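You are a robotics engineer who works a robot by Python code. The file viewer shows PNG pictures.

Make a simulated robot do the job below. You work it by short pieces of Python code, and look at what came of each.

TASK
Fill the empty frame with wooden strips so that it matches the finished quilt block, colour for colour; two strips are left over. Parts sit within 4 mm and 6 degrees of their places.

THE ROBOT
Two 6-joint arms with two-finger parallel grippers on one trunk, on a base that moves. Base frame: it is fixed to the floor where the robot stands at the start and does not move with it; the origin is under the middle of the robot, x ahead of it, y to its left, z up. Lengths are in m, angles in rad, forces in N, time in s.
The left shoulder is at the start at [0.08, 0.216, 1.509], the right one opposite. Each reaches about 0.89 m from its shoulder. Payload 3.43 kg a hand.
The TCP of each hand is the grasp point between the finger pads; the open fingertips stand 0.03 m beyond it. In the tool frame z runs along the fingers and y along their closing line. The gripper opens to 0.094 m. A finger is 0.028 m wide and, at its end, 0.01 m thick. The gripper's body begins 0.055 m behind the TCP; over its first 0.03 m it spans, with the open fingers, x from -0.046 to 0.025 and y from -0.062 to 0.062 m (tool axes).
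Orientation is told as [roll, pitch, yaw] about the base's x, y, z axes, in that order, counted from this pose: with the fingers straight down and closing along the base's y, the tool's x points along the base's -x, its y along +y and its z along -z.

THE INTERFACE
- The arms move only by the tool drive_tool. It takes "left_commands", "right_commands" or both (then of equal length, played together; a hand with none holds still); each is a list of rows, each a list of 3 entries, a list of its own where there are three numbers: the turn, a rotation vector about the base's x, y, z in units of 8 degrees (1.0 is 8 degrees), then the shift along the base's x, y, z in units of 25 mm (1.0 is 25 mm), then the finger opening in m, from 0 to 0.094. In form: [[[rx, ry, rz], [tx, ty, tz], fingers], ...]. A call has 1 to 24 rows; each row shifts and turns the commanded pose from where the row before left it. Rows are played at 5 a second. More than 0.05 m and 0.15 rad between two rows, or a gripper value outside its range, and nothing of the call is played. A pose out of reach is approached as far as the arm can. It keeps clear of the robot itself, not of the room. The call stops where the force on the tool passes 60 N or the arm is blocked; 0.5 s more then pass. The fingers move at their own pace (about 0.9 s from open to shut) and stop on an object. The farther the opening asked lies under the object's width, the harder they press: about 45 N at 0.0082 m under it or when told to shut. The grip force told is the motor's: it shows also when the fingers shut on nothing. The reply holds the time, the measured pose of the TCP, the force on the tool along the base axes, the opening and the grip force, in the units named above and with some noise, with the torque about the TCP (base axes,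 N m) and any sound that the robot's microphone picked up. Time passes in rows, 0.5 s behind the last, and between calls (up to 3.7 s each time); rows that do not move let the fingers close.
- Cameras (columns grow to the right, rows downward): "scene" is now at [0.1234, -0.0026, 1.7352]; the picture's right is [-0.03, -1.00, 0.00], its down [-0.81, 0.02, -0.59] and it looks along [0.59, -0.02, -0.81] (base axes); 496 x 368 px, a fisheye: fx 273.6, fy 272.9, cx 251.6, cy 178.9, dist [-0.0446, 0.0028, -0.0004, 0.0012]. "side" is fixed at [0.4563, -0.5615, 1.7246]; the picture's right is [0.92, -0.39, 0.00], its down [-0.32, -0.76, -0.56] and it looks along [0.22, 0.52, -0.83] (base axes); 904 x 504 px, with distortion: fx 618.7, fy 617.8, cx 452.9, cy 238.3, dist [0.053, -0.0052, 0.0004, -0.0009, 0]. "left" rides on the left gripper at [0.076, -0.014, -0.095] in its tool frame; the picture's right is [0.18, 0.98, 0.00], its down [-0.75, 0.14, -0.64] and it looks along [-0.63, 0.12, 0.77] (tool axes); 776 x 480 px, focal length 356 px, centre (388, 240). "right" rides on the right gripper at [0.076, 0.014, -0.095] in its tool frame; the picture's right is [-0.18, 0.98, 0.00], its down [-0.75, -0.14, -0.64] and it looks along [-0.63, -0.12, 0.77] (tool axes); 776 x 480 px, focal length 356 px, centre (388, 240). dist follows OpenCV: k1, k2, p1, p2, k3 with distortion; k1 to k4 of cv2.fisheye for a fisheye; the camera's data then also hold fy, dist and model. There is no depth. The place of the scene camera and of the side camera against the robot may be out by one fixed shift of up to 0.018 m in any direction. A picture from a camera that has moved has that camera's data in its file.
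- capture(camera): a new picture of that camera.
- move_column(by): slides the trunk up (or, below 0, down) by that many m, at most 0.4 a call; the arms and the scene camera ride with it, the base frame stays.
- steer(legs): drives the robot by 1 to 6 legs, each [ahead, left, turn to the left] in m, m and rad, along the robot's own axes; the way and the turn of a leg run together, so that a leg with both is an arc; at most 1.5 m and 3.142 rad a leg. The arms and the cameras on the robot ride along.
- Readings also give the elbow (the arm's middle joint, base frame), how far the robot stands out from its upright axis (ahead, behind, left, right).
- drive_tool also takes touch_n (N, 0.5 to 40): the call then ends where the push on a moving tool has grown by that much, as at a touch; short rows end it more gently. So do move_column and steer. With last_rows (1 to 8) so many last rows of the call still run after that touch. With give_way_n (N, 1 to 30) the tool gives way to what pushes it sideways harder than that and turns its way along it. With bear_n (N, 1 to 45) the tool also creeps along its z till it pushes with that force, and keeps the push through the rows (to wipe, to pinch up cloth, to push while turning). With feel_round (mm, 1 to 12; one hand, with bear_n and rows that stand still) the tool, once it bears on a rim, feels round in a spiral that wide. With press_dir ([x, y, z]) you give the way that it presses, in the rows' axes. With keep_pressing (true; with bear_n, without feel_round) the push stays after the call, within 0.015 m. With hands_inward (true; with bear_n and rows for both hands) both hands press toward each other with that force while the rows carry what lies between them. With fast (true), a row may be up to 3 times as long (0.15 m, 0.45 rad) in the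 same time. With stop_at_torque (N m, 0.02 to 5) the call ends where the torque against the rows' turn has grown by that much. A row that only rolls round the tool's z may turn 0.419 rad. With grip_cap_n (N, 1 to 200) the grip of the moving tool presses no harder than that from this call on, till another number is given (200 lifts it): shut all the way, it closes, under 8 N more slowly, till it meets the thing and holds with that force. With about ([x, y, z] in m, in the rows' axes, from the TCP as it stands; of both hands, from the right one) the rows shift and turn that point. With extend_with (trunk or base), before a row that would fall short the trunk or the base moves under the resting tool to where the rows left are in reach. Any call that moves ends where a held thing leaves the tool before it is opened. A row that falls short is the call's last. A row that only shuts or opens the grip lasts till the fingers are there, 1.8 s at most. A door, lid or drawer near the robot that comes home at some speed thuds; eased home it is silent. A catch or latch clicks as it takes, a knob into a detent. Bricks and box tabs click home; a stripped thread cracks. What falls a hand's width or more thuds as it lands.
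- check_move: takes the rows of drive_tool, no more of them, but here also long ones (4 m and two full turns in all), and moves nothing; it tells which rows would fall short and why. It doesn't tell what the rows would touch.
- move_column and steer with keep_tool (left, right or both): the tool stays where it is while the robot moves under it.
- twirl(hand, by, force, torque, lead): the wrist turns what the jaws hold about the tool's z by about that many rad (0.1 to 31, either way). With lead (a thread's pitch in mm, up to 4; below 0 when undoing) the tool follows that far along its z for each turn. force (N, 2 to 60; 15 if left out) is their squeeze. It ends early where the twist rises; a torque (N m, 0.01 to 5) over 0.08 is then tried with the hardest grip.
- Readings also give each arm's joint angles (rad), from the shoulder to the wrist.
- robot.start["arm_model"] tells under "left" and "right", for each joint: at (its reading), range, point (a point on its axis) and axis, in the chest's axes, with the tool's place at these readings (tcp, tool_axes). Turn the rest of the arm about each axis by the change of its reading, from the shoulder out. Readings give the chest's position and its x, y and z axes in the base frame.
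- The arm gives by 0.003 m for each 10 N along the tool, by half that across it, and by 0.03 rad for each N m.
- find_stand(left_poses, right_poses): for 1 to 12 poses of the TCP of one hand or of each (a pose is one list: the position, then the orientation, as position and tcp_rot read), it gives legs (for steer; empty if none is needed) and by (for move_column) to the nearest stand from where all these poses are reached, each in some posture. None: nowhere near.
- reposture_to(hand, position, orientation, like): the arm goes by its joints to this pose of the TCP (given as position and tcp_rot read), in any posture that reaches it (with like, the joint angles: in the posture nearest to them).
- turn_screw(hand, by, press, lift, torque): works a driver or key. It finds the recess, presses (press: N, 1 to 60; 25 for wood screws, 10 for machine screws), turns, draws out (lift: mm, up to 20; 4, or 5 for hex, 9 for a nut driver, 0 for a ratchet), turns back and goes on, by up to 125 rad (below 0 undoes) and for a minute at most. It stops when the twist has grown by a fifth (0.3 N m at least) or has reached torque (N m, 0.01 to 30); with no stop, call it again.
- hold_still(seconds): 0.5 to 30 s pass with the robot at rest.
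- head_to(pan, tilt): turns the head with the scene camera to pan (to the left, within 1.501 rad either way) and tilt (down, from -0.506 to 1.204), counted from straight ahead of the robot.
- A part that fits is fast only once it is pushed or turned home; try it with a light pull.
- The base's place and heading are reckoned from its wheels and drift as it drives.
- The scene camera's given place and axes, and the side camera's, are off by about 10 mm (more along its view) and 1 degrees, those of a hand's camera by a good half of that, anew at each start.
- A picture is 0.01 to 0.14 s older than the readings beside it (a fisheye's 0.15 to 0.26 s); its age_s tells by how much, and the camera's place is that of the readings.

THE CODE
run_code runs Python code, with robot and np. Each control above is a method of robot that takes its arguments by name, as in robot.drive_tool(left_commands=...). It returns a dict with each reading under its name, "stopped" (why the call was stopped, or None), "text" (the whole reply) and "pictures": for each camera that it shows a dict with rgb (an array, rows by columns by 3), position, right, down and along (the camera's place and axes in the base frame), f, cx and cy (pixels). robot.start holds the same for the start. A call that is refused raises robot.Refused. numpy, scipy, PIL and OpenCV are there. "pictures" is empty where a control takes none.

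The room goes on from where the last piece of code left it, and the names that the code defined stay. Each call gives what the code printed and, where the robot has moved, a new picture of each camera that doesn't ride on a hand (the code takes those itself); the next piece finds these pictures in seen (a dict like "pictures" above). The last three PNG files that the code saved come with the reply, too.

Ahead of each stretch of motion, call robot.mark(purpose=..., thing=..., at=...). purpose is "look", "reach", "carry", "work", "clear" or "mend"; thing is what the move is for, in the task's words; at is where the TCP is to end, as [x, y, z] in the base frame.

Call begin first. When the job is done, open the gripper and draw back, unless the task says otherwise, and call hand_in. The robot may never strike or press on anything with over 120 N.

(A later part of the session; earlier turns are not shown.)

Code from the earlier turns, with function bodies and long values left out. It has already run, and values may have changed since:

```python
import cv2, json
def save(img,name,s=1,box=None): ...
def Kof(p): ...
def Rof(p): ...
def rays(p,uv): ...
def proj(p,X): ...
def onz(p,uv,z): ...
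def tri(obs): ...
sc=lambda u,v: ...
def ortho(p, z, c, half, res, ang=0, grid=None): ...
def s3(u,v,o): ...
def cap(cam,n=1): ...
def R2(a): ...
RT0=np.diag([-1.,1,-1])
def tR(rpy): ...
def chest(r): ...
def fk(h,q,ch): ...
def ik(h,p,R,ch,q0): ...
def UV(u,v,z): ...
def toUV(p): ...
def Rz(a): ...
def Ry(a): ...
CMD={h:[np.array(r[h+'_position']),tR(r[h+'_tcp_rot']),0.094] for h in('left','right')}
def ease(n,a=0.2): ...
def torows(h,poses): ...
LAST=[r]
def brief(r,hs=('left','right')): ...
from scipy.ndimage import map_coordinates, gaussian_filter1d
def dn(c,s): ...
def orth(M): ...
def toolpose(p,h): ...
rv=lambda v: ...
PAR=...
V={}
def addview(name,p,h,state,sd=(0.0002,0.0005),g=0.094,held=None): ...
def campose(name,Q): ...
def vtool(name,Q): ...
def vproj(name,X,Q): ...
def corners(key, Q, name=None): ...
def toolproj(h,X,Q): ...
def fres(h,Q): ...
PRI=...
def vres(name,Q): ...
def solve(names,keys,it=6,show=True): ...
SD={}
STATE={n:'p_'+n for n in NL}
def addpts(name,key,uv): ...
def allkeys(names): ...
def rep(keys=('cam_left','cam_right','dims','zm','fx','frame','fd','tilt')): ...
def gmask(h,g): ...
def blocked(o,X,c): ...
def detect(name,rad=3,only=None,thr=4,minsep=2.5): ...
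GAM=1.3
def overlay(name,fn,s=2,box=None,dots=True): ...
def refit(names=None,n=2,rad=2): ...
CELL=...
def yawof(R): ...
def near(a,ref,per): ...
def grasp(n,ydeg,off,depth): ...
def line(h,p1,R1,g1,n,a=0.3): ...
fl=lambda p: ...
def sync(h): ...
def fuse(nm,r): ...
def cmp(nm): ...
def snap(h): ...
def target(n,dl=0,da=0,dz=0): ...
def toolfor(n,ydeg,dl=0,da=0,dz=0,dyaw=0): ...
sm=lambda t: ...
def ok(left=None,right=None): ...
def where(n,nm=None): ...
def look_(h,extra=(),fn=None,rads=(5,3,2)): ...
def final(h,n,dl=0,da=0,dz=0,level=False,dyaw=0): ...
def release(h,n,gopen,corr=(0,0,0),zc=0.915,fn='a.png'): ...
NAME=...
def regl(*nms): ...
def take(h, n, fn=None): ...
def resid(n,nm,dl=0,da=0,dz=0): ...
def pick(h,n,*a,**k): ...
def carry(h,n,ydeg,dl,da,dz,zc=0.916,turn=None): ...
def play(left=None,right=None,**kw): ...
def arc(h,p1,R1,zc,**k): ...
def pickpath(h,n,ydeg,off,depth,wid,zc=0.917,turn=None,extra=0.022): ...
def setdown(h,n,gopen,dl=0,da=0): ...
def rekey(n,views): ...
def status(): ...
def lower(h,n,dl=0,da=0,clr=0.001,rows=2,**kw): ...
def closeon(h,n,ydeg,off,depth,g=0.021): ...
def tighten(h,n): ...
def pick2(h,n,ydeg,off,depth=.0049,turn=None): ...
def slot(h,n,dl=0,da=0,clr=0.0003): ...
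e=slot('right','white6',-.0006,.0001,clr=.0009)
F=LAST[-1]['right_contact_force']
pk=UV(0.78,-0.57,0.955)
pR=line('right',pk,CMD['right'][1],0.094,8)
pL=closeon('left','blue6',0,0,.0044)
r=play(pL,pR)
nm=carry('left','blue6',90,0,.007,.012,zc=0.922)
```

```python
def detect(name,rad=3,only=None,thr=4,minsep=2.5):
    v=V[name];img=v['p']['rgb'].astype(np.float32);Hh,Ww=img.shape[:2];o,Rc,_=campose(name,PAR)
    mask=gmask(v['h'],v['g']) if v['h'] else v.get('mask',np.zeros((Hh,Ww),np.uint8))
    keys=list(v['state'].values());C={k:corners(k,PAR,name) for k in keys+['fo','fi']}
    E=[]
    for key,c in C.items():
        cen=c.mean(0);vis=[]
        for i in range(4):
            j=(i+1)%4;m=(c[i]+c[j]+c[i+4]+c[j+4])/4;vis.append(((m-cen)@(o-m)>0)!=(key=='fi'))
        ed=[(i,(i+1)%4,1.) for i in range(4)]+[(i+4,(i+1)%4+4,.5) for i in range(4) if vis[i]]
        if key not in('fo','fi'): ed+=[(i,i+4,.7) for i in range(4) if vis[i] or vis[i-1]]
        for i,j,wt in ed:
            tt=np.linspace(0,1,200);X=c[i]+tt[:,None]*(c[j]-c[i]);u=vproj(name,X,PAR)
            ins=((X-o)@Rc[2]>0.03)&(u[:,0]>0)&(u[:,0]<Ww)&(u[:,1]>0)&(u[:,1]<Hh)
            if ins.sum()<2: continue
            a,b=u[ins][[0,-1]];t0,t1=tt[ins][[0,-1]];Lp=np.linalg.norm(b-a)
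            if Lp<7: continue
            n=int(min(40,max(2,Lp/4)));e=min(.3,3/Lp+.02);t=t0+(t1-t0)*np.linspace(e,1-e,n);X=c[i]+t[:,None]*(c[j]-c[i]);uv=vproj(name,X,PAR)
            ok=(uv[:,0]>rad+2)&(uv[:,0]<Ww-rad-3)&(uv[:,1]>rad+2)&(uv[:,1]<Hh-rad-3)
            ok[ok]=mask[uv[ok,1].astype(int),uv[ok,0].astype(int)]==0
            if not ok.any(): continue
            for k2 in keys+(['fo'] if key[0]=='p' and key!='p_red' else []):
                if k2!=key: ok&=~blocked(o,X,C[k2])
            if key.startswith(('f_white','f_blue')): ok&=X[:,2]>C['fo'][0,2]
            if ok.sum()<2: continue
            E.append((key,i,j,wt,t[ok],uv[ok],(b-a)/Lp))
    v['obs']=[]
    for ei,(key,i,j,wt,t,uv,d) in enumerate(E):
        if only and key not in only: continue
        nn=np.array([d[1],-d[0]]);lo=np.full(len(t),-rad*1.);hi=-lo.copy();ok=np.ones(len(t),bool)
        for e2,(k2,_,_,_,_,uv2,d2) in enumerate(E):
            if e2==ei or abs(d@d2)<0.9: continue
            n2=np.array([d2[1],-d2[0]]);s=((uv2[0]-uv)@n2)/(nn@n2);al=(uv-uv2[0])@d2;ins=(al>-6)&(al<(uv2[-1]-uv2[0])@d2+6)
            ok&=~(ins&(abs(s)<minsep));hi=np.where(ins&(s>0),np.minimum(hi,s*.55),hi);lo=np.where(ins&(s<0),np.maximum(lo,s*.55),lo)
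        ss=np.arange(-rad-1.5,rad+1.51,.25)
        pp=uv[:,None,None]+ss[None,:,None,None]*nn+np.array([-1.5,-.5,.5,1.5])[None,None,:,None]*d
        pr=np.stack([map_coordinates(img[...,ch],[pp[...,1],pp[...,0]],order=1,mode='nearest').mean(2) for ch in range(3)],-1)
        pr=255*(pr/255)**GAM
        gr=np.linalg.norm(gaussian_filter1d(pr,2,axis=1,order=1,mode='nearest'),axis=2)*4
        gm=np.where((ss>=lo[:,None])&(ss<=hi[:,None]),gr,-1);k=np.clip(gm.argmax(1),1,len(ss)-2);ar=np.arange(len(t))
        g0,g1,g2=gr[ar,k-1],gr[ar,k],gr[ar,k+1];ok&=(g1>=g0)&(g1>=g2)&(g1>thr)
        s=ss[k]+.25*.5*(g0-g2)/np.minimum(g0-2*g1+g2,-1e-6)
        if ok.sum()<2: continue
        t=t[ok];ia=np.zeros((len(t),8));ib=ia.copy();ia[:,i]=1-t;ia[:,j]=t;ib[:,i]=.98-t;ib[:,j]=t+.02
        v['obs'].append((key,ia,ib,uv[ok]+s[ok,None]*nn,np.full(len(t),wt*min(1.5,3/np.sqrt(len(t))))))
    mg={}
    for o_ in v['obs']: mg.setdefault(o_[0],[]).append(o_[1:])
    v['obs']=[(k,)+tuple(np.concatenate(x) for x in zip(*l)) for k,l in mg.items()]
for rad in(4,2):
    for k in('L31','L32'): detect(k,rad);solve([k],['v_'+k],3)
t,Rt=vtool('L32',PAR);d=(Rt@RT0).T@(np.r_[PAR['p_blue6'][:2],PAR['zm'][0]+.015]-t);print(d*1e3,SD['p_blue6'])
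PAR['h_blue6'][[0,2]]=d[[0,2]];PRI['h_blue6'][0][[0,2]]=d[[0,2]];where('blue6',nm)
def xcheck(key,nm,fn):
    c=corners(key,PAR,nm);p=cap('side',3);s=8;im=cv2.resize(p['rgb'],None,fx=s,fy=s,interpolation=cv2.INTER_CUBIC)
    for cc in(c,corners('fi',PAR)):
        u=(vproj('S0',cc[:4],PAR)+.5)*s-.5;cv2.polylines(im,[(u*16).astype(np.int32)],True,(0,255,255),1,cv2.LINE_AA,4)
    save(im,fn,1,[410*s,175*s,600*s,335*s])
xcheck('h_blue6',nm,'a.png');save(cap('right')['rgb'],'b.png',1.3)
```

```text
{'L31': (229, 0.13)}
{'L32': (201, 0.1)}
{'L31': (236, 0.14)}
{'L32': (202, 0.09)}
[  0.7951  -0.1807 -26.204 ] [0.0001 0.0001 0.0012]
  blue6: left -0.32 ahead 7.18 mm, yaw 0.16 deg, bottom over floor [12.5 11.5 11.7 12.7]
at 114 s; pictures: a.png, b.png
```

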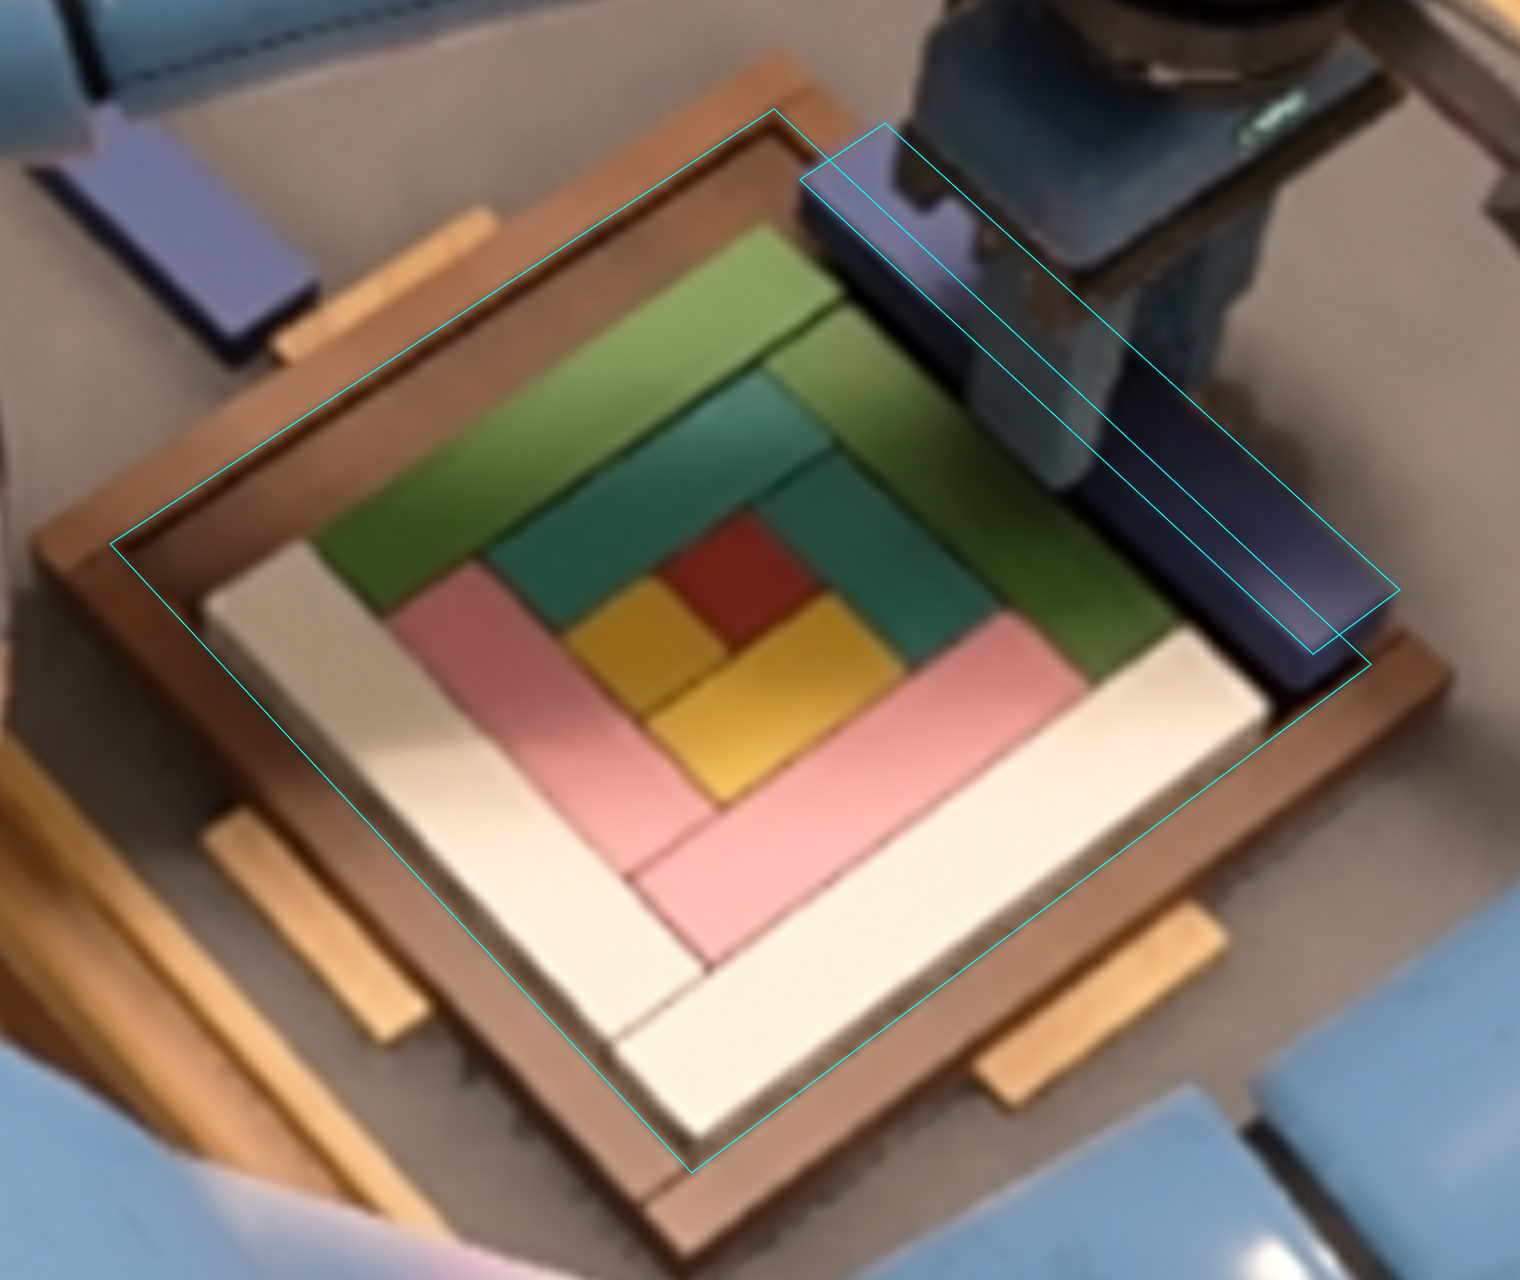

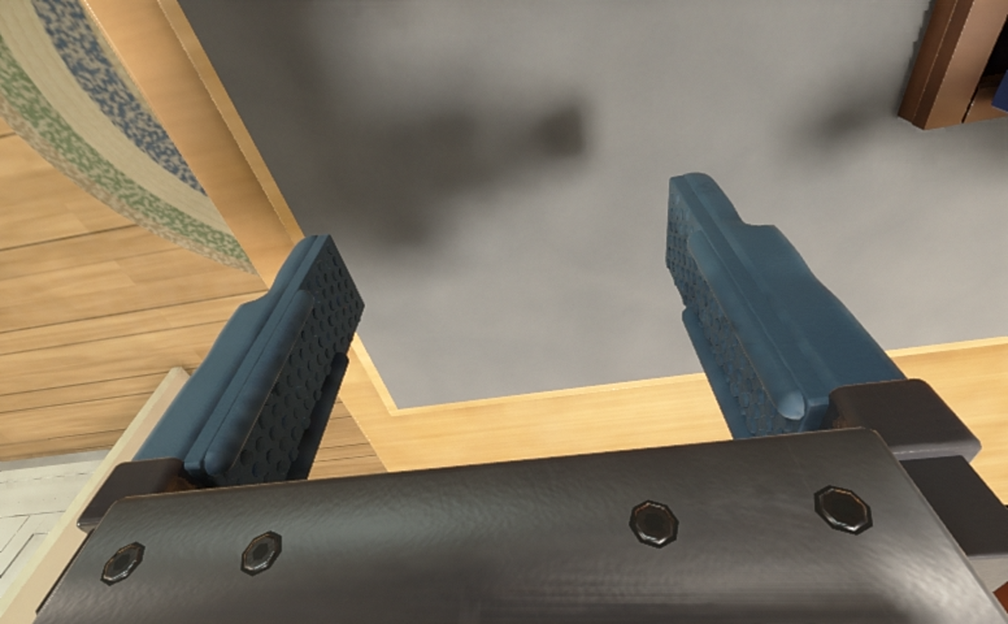

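```python
k=rekey('green5',[])
e=slot('left','blue6',-.0002,.0005,clr=.0012)
F=LAST[-1]['left_contact_force']
assert abs(e).max()<.0012 and e[1]<.0008
nm=release('left','blue6',0.033,(0,0,.0009 if F[2]>1 else 0))
regl(nm);status();xcheck('f_blue6',nm,'b.png')
```

```text
e left [ 0.5 -0.   0.2]
t 115.5 stopped None chest z 1.3928
  left [0.8281, -0.0893, 0.8986] [0.008, -0.001, 1.859] err mm [-0.7  0.4  1. ] rot [0.002 0.002 0.001] F [0.8, 1.3, 0.2] grip 0.0244 17.8 q [-0.471, 0.483, 0.0, 1.246, 0.003, -1.735, 2.056]
{'L34': (385, 0.22)}
L34 seen-cmd mm [-0.73 -0.35  1.08] mrad [2.  1.4 2.2] v [ 0.8 -0.2  0.3  0.1 -0.1  0.8]
h_blue6 [  0.82  -0.04 -26.17  -0.05   3.08   2.37] +- [1.   0.08 0.29 7.95 7.67 1.38]
  blue6: left -0.28 ahead -0.37 mm, yaw 0.16 deg, bottom over floor [6.2 5.8 5.9 6.3]
resid [-0.0786 -0.8667  1.0509]
   e left [-0.3 -0.4  1.3]
t 117.3 stopped None chest z 1.3928
  left [0.8274, -0.0909, 0.9133] [0.008, -0.001, 1.859] err mm [-0.7 -0.8 -1.7] rot [ 0.     0.001 -0.001] F [0.7, -0.1, -0.3] grip 0.0328 0.1 q [-0.473, 0.487, 0.0, 1.292, 0.003, -1.784, 2.058]
{'L35': (557, 0.25)}
L35 seen-cmd mm [ 0.5  -0.79 -1.32] mrad [ 1.3 -0.4 -1.3] v [ 1.2  0.2  0.3  0.9 -0.7  0.3]
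  blue6: left 0.17 ahead 0.91 mm, yaw 0.13 deg, bottom over floor [-0.  0.  0. -0.]
{'S0': (792, 0.07), 'L0': (373, 0.13), 'L1': (403, 0.12), 'L2': (197, 0.17), 'R2': (494, 0.1), 'L3': (610, 0.11), 'R3': (332, 0.14), 'L4': (386, 0.15), 'R4': (187, 0.25), 'L6': (246, 0.21), 'R6': (67, 0.21), 'R7': (421, 0.15), 'R8': (376, 0.15), 'R9': (555, 0.17), 'R10': (174, 0.26), 'L7': (238, 0.09), 'R11': (155, 0.15), 'L8': (288, 0.09), 'L9': (279, 0.14), 'L10': (314, 0.18), 'L11': (418, 0.25), 'L12': (377, 0.14), 'L13': (507, 0.2), 'L14': (240, 0.18), 'L15': (469, 0.17), 'L16': (499, 0.21), 'L17': (503, 0.2), 'L18': (135, 0.12), 'L19': (425, 0.14), 'L20': (377, 0.17), 'L21': (475, 0.18), 'L22': (141, 0.25), 'R12': (745, 0.14), 'R13': (738, 0.13), 'R14': (787, 0.17), 'R15': (152, 0.14), 'R16': (627, 0.11), 'R17': (596, 0.11), 'R18': (661, 0.13), 'R19': (131, 0.09), 'L23': (630, 0.13), 'R20': (121, 0.1), 'L24': (624, 0.13), 'L25': (688, 0.15), 'L26': (260, 0.19), 'L27': (209, 0.16), 'L28': (511, 0.17), 'L29': (476, 0.11), 'L30': (506, 0.16), 'L31': (236, 0.13), 'R21': (658, 0.09), 'R22': (667, 0.1), 'R23': (698, 0.12), 'L32': (202, 0.09), 'L33': (371, 0.19), 'L34': (386, 0.14), 'L35': (548, 0.18)}
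cam_left [-7.23  4.2   3.51 -9.55  4.02  0.77  0.86] +- [0.16 0.09 0.21 0.55 0.45 0.46 1.01]
cam_right [-3.19  1.3   9.84 12.36  5.19  6.42  0.32] +- [0.21 0.12 0.24 0.63 0.55 0.52 1.11]
dims [24.79 15.07 25.97] +- [0.02 0.04 0.02]
zm [841.24] +- [0.2]
fx [13.49  0.93  0.54] +- [0.13 0.14 0.29]
frame [749.39 -98.78 289.07] +- [0.1  0.1  0.56]
fd [ 92.76 105.24   9.98  16.65] +- [0.05 0.06 0.06 0.07]
tilt [0.19 0.27] +- [0.24 0.23]
  yel1: left -0.09 ahead 0.43 mm, yaw 0.08 deg, bottom over floor [-0. -0. -0. -0.]
  yel2: left -0.29 ahead 0.63 mm, yaw -0.03 deg, bottom over floor [-0. -0. -0. -0.]
  teal2: left -0.39 ahead -0.03 mm, yaw 0.10 deg, bottom over floor [-0. -0. -0. -0.]
  teal3: left -0.39 ahead 0.56 mm, yaw -0.04 deg, bottom over floor [ 0. -0. -0. -0.]
  pink3: left -0.57 ahead 0.45 mm, yaw -0.28 deg, bottom over floor [-0. -0. -0. -0.]
  pink4: left -0.28 ahead 0.73 mm, yaw 0.14 deg, bottom over floor [-0. -0. -0. -0.]
  green4: left -0.06 ahead 0.50 mm, yaw 0.09 deg, bottom over floor [-0.  0.  0. -0.]
  green5: left 0.07 ahead 0.74 mm, yaw 0.84 deg, bottom over floor [-0.  0.  0. -0.]
  white5: left -0.56 ahead 0.43 mm, yaw 0.12 deg, bottom over floor [-0.  -0.1 -0.  -0. ]
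  white6: left -0.27 ahead 0.13 mm, yaw 0.25 deg, bottom over floor [-0.1 -0.  -0.  -0.1]
  blue6: left 0.08 ahead 0.79 mm, yaw 0.10 deg, bottom over floor [-0.  0.  0. -0.]
at 117 s; pictures: scene, side, c.png, a.png, b.png
```

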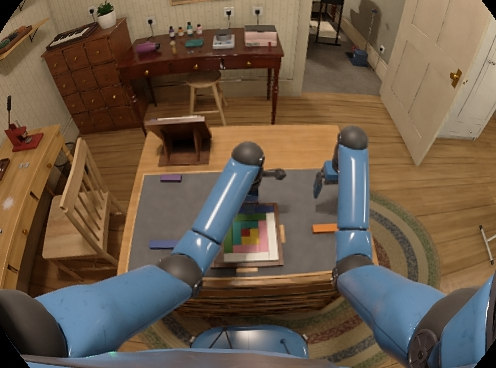

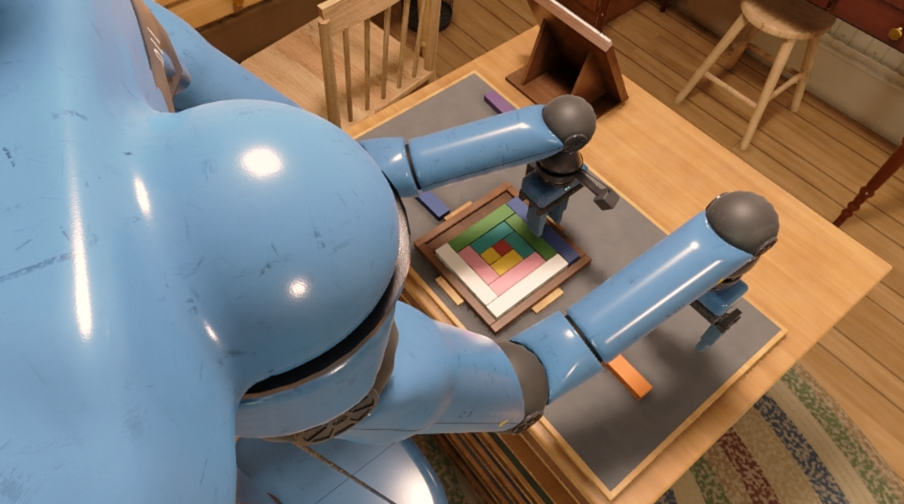

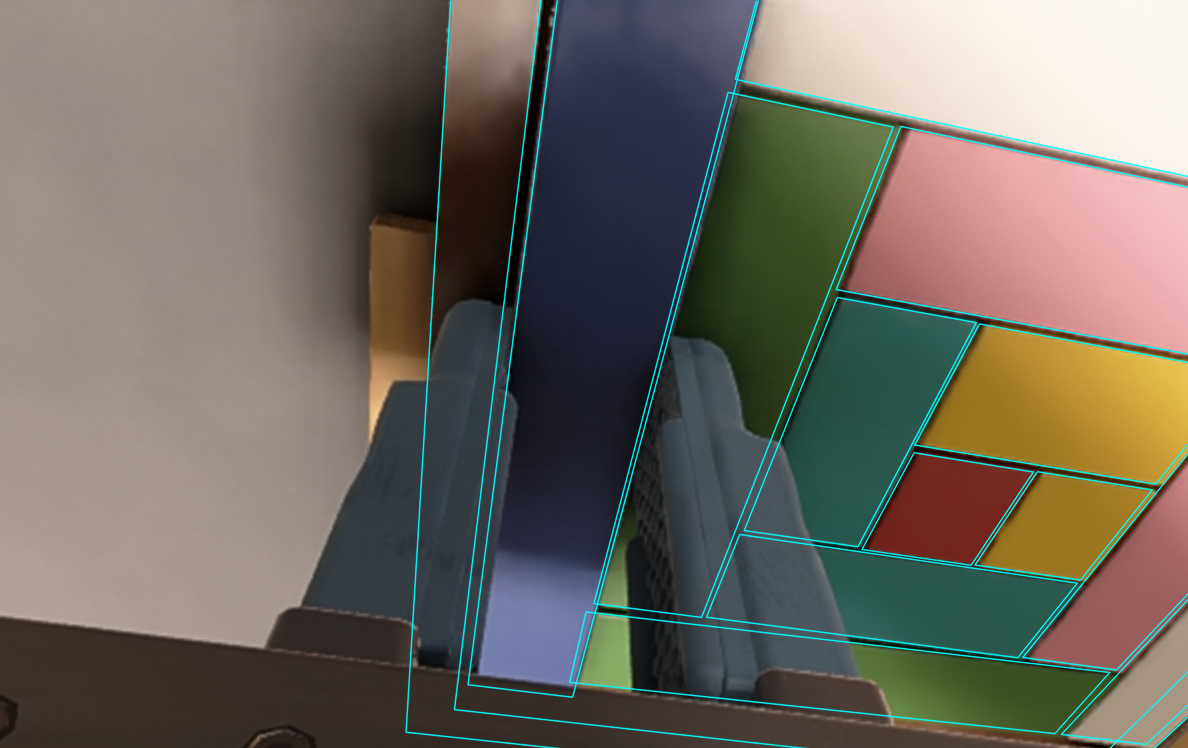

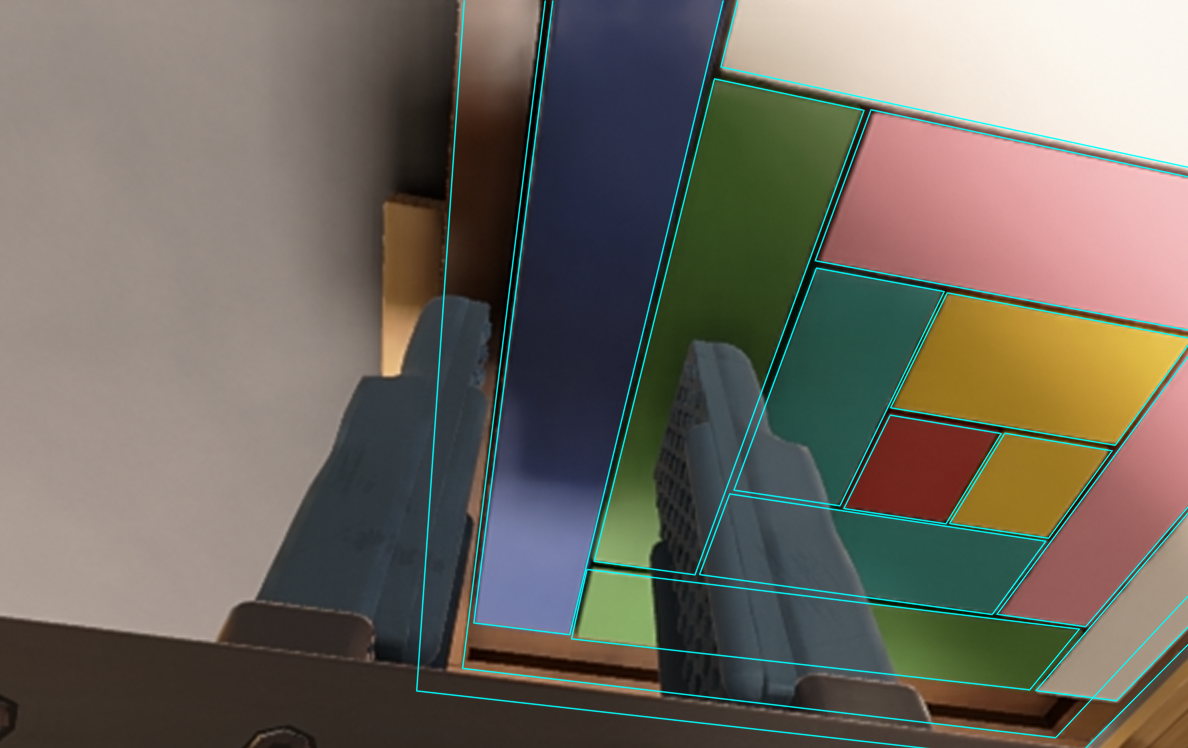

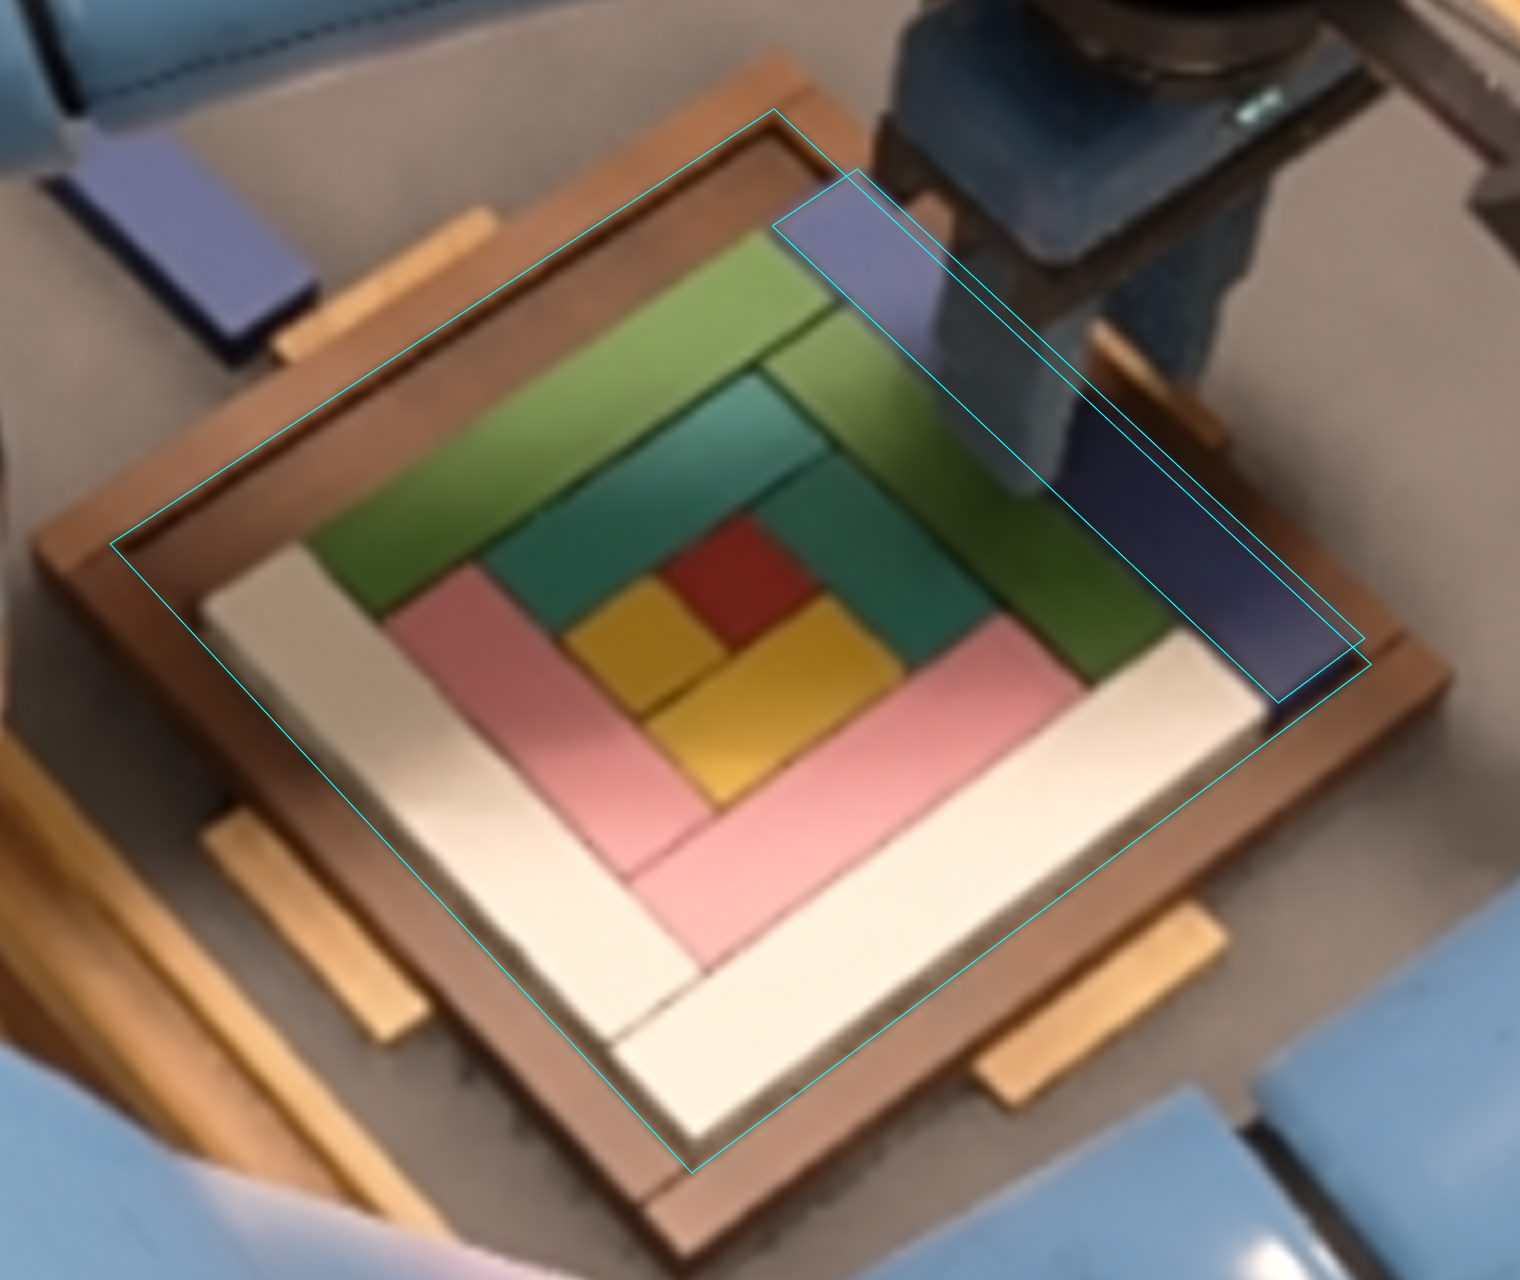

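```python
ks=[rekey(n,['L34','L35']) for n in CELL if n not in('blue6','blue7','green5')]+[STATE['green5'],STATE['blue6']]
for rad in(3,2):
    for k in('L34','L35'): detect(k,rad)
    solve(['L34','L35'],['v_L34','v_L35']+ks,3)
CMD['left'][:2]=vtool('L35',PAR)
pick2('left','blue7',92,0,depth=.0046)
nm=carry('left','blue7',0,.007,0,.012,zc=0.924)
for rad in(3,2):
    vs=[k for k in V if k[0]=='L' and int(k[1:])>=34]
    for k in vs: detect(k,rad)
    solve(vs,['v_'+k for k in vs]+ks,3)
CMD['left'][:2]=vtool(nm,PAR);status();where('blue7',nm);xcheck('h_blue7',nm,'a.png')
```

```text
{'L34': (341, 0.12), 'L35': (534, 0.14)}
{'L34': (374, 0.12), 'L35': (587, 0.12)}
   e left [-0.5 -1.1 -0.2]
t 119.6 stopped None chest z 1.3928
  left [0.6615, 0.0953, 0.8876] [-0.001, 0.0, 1.882] err mm [1.1 1.8 0.9] rot [ 0.    -0.001 -0.005] F [-0.2, 0.1, -0.7] grip 0.0409 0.0 q [-0.038, 0.003, 0.0, 1.878, 0.002, -1.88, 1.648]
{'L36': (70, 0.56)}
L36 seen-cmd mm [0.49 0.99 0.75] mrad [-0.5 -1.1 -4.4] v [ 0.2  0.1 -0.2 -0.1 -0.1  0.1]
   e left [-0.  -0.1  0.6]
t 120.9 stopped None chest z 1.3928
  left [0.6604, 0.0963, 0.8807] [-0.003, 0.001, 1.893] err mm [-0.6  1.8 -1. ] rot [-0.    -0.003  0.006] F [-0.3, -0.8, -0.4] grip 0.0246 17.9 q [-0.037, -0.002, 0.0, 1.862, 0.002, -1.859, 1.655]
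{'L37': (32, 0.41)}
take blue7 [ -1.04   0.   -25.07] -0.36
h_blue7 [ -1.04   0.38 -25.17  -0.68  -3.74  -0.64] +- [1.   0.12 0.29 7.95 7.7  2.93]
   e left [-0.8  0.8  0.2]
t 125.0 stopped None chest z 1.3928
  left [0.726, -0.0166, 0.902] [-0.005, 0.002, 0.285] err mm [ 0.6 -0.4 -1.6] rot [-0.005  0.001 -0.002] F [0.5, 0.3, 0.0] grip 0.0246 18.2 q [-0.344, 0.166, 0.0, 1.733, 0.005, -1.897, 0.358]
{'L38': (465, 0.13)}
L38 seen-cmd mm [ 1.02 -1.23 -0.16] mrad [-5.6  0.3 -2.2] v [ 0.2 -0.6  0.4 -1.1 -0.3  0.1]
h_blue7 [ -1.03   0.02 -24.94   0.78   2.64   2.4 ] +- [1.   0.08 0.29 7.94 7.52 1.37]
  blue7: left 6.31 ahead 0.03 mm, yaw -0.11 deg, bottom over floor [12.6 11.8 11.7 12.5]
{'L34': (403, 0.15), 'L35': (588, 0.13), 'L36': (70, 0.58), 'L37': (33, 0.76), 'L38': (470, 0.08)}
{'L34': (388, 0.13), 'L35': (550, 0.12), 'L36': (70, 0.56), 'L37': (31, 0.54), 'L38': (473, 0.08)}
  yel1: left 0.04 ahead 0.25 mm, yaw -0.10 deg, bottom over floor [-0. -0. -0. -0.]
  yel2: left -0.05 ahead 0.63 mm, yaw 0.05 deg, bottom over floor [-0. -0. -0. -0.]
  teal2: left -0.14 ahead -0.47 mm, yaw -0.28 deg, bottom over floor [-0. -0. -0. -0.]
  teal3: left -0.64 ahead -0.54 mm, yaw -0.08 deg, bottom over floor [ 0. -0. -0. -0.]
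  pink3: left -0.51 ahead -0.11 mm, yaw 0.35 deg, bottom over floor [-0. -0. -0. -0.]
  pink4: left 0.05 ahead -0.46 mm, yaw -0.00 deg, bottom over floor [-0. -0. -0. -0.]
  green4: left 0.26 ahead -0.04 mm, yaw -0.09 deg, bottom over floor [-0.  0.  0. -0.]
  green5: left 0.32 ahead 1.53 mm, yaw 0.64 deg, bottom over floor [-0.  0.  0. -0.]
  white5: left 0.24 ahead -0.36 mm, yaw 0.27 deg, bottom over floor [-0.  -0.1 -0.  -0. ]
  white6: left 0.10 ahead -0.48 mm, yaw 0.17 deg, bottom over floor [-0.1 -0.  -0.  -0.1]
  blue6: left 0.19 ahead 0.13 mm, yaw 0.05 deg, bottom over floor [-0.  0.  0. -0.]
  blue7: left 6.37 ahead -0.05 mm, yaw -0.08 deg, bottom over floor [12.7 12.  11.8 12.6]
at 125 s; pictures: scene, side, b.png, c.png, a.png
```

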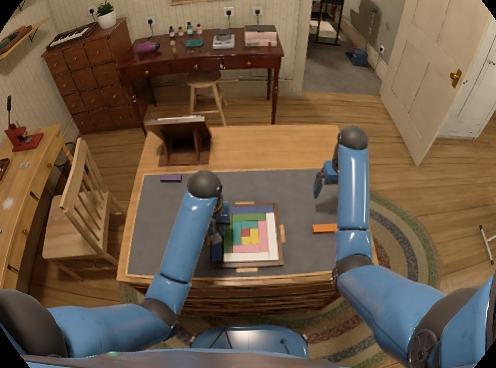

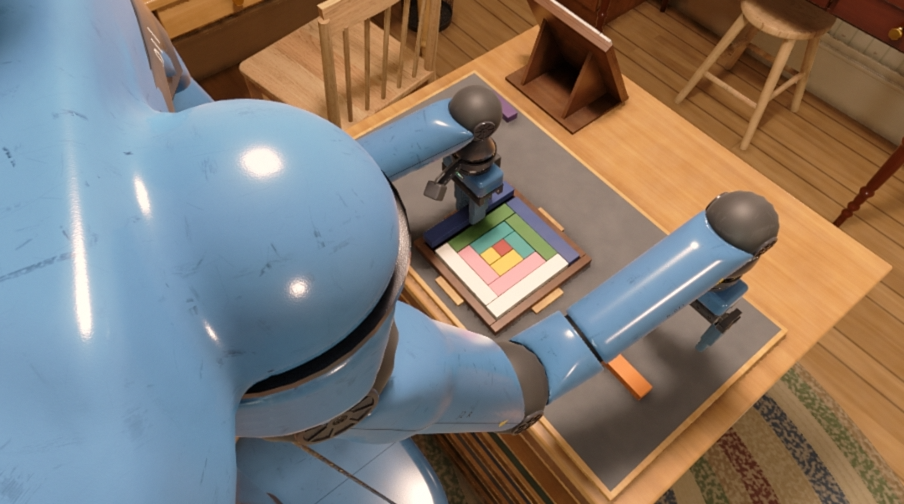

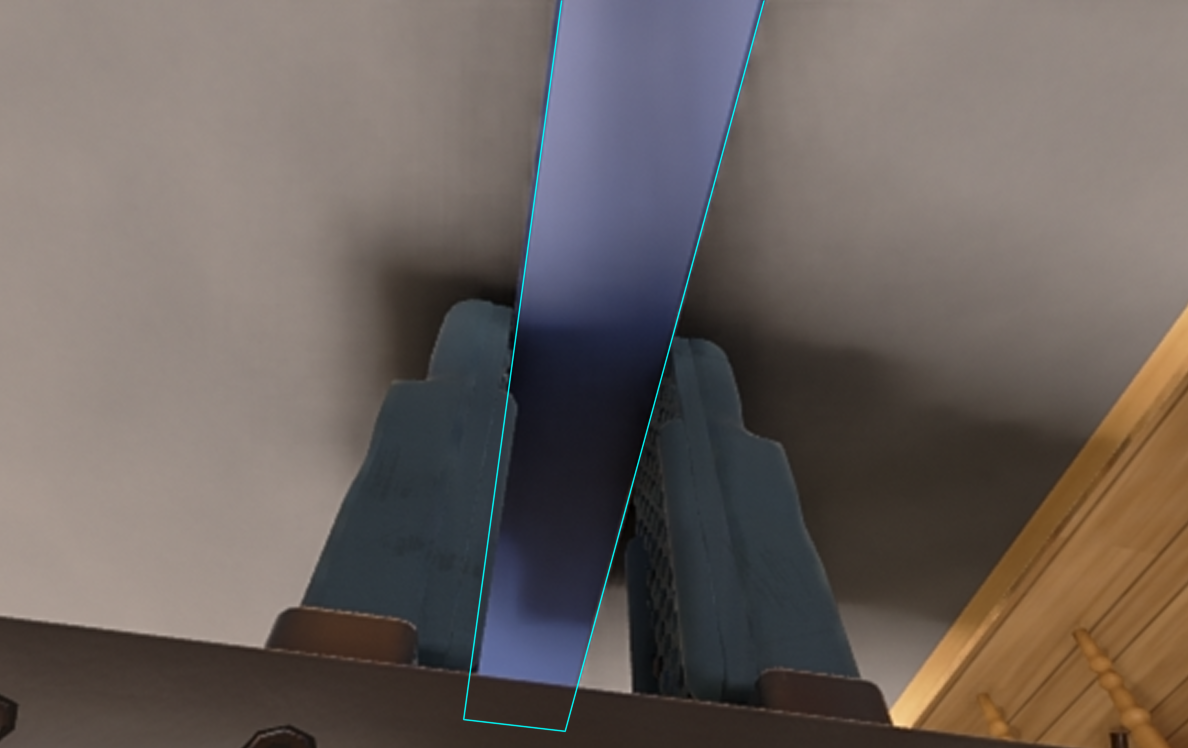

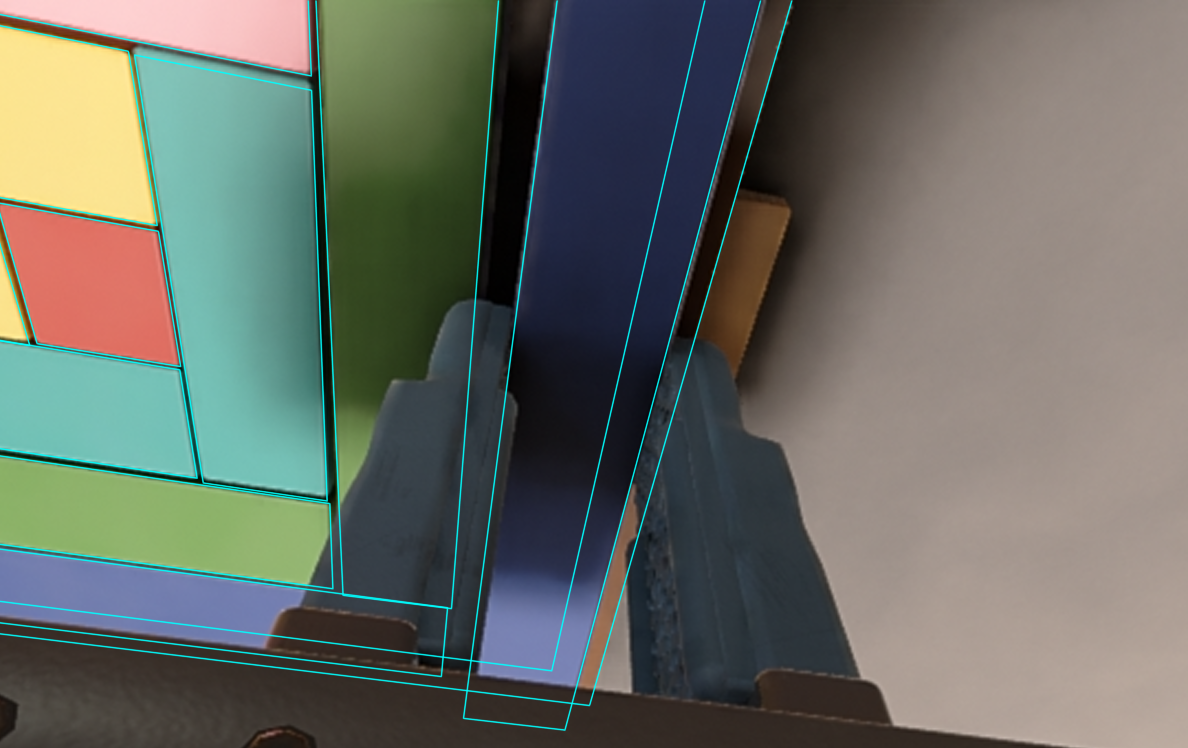

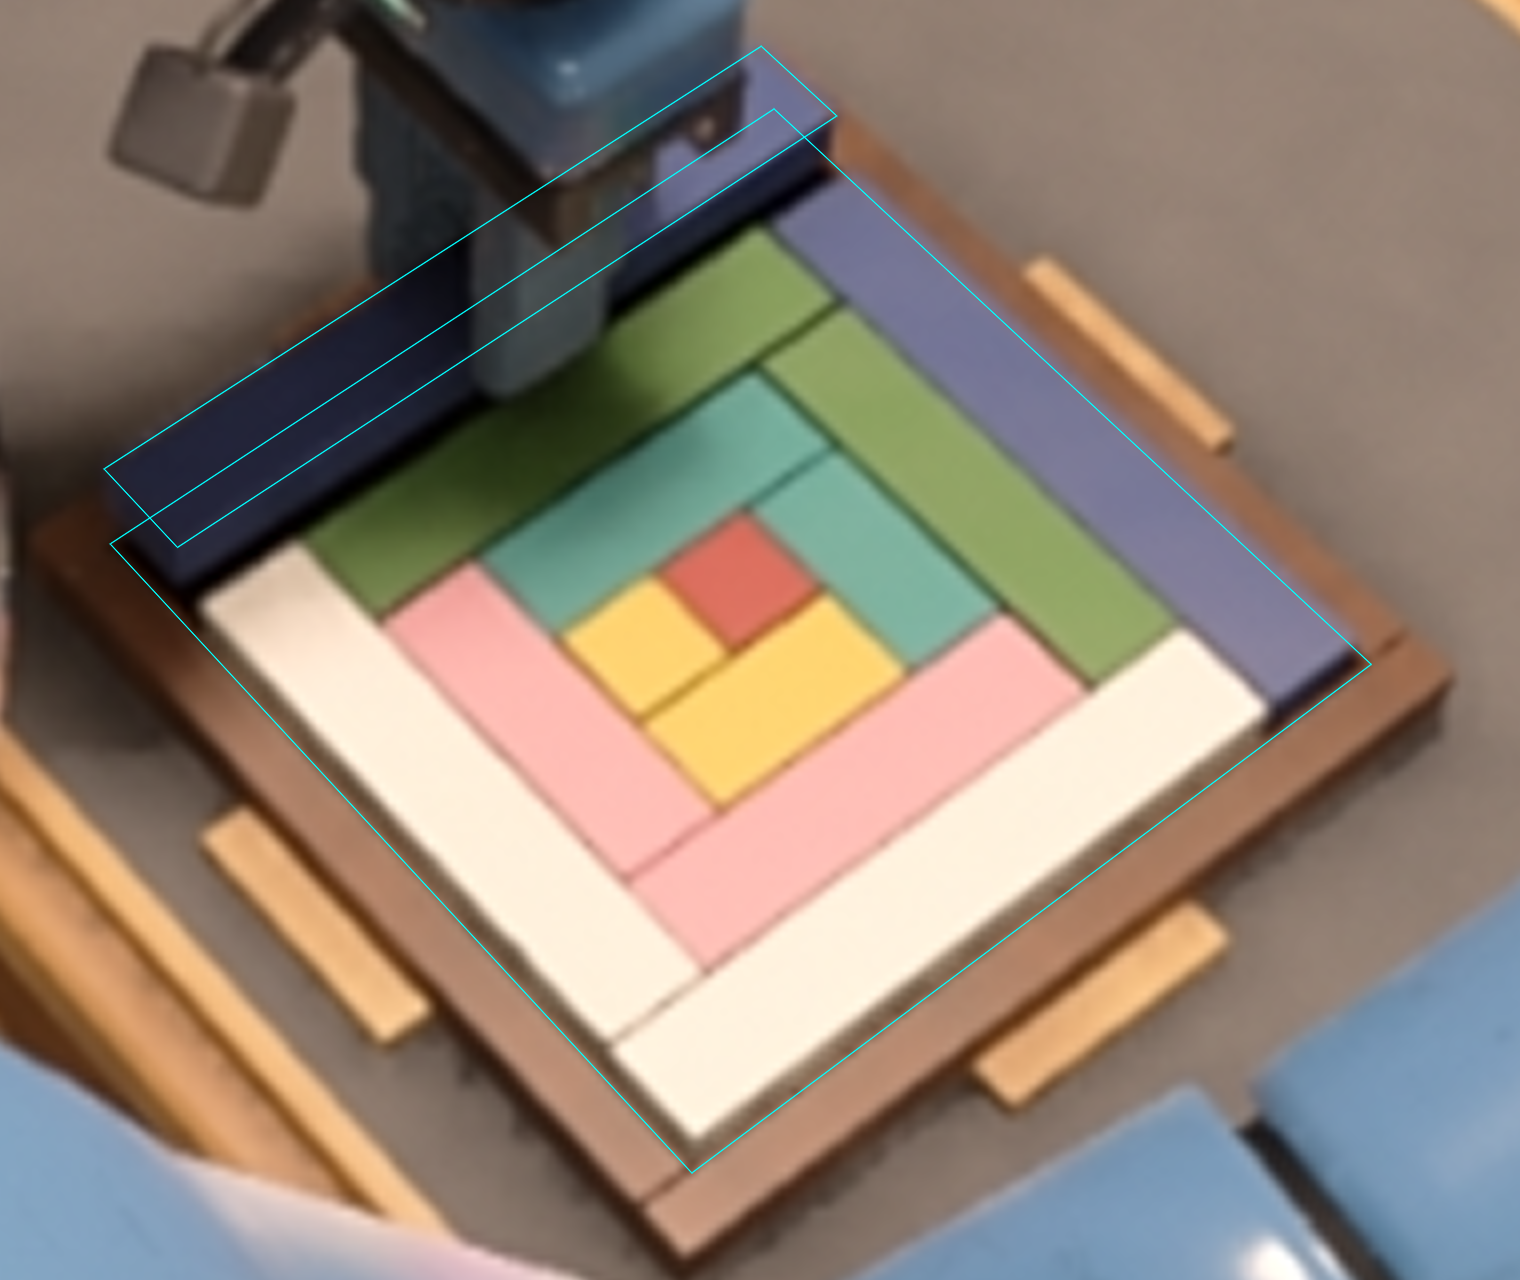

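```python
e=slot('left','blue7',.0002,0,clr=.0010)
F=LAST[-1]['left_contact_force']
assert abs(e).max()<.0013 and e[0]<.0008
nm=release('left','blue7',0.033,(0,0,.0008 if F[2]>1.2 else 0))
xcheck('f_blue7',nm,'b.png')
```

```text
e left [ 0.1 -0.4  0.1]
t 126.2 stopped None chest z 1.3928
  left [0.7283, -0.0226, 0.8983] [-0.005, 0.002, 0.285] err mm [0.2 0.8 1.1] rot [ 0.     0.001 -0.002] F [0.1, 0.9, 1.5] grip 0.0248 18.2 q [-0.358, 0.169, 0.0, 1.71, 0.005, -1.878, 0.372]
{'L39': (447, 0.09)}
L39 seen-cmd mm [0.35 0.3  0.65] mrad [-0.6 -0.7 -0.9] v [ 0.7 -0.1  0.2 -0.4 -0.4  0. ]
h_blue7 [ -1.03   0.02 -24.97   0.64   2.6    2.34] +- [1.   0.08 0.28 7.93 7.34 1.34]
  blue7: left 0.29 ahead 0.38 mm, yaw -0.06 deg, bottom over floor [7.  6.4 6.2 6.9]
resid [0.0897 0.3803 0.551 ]
   e left [ 0.5 -0.1  0.8]
t 128.3 stopped None chest z 1.3928
  left [0.7298, -0.0221, 0.9147] [0.001, 0.0, 0.286] err mm [ 1.4  1.  -0.3] rot [0.007 0.001 0.   ] F [-0.3, -0.1, 0.4] grip 0.0328 0.0 q [-0.363, 0.18, 0.0, 1.752, -0.003, -1.93, 0.374]
{'L40': (435, 0.11)}
L40 seen-cmd mm [-0.27 -0.04 -0.01] mrad [7.5 0.1 0.6] v [-0.1  0.  -0.3 -0.3 -0.6 -0.5]
  blue7: left -0.20 ahead 0.29 mm, yaw -0.40 deg, bottom over floor [-0.  0.  0. -0.]
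at 128 s; pictures: scene, side, c.png, a.png, b.png
```

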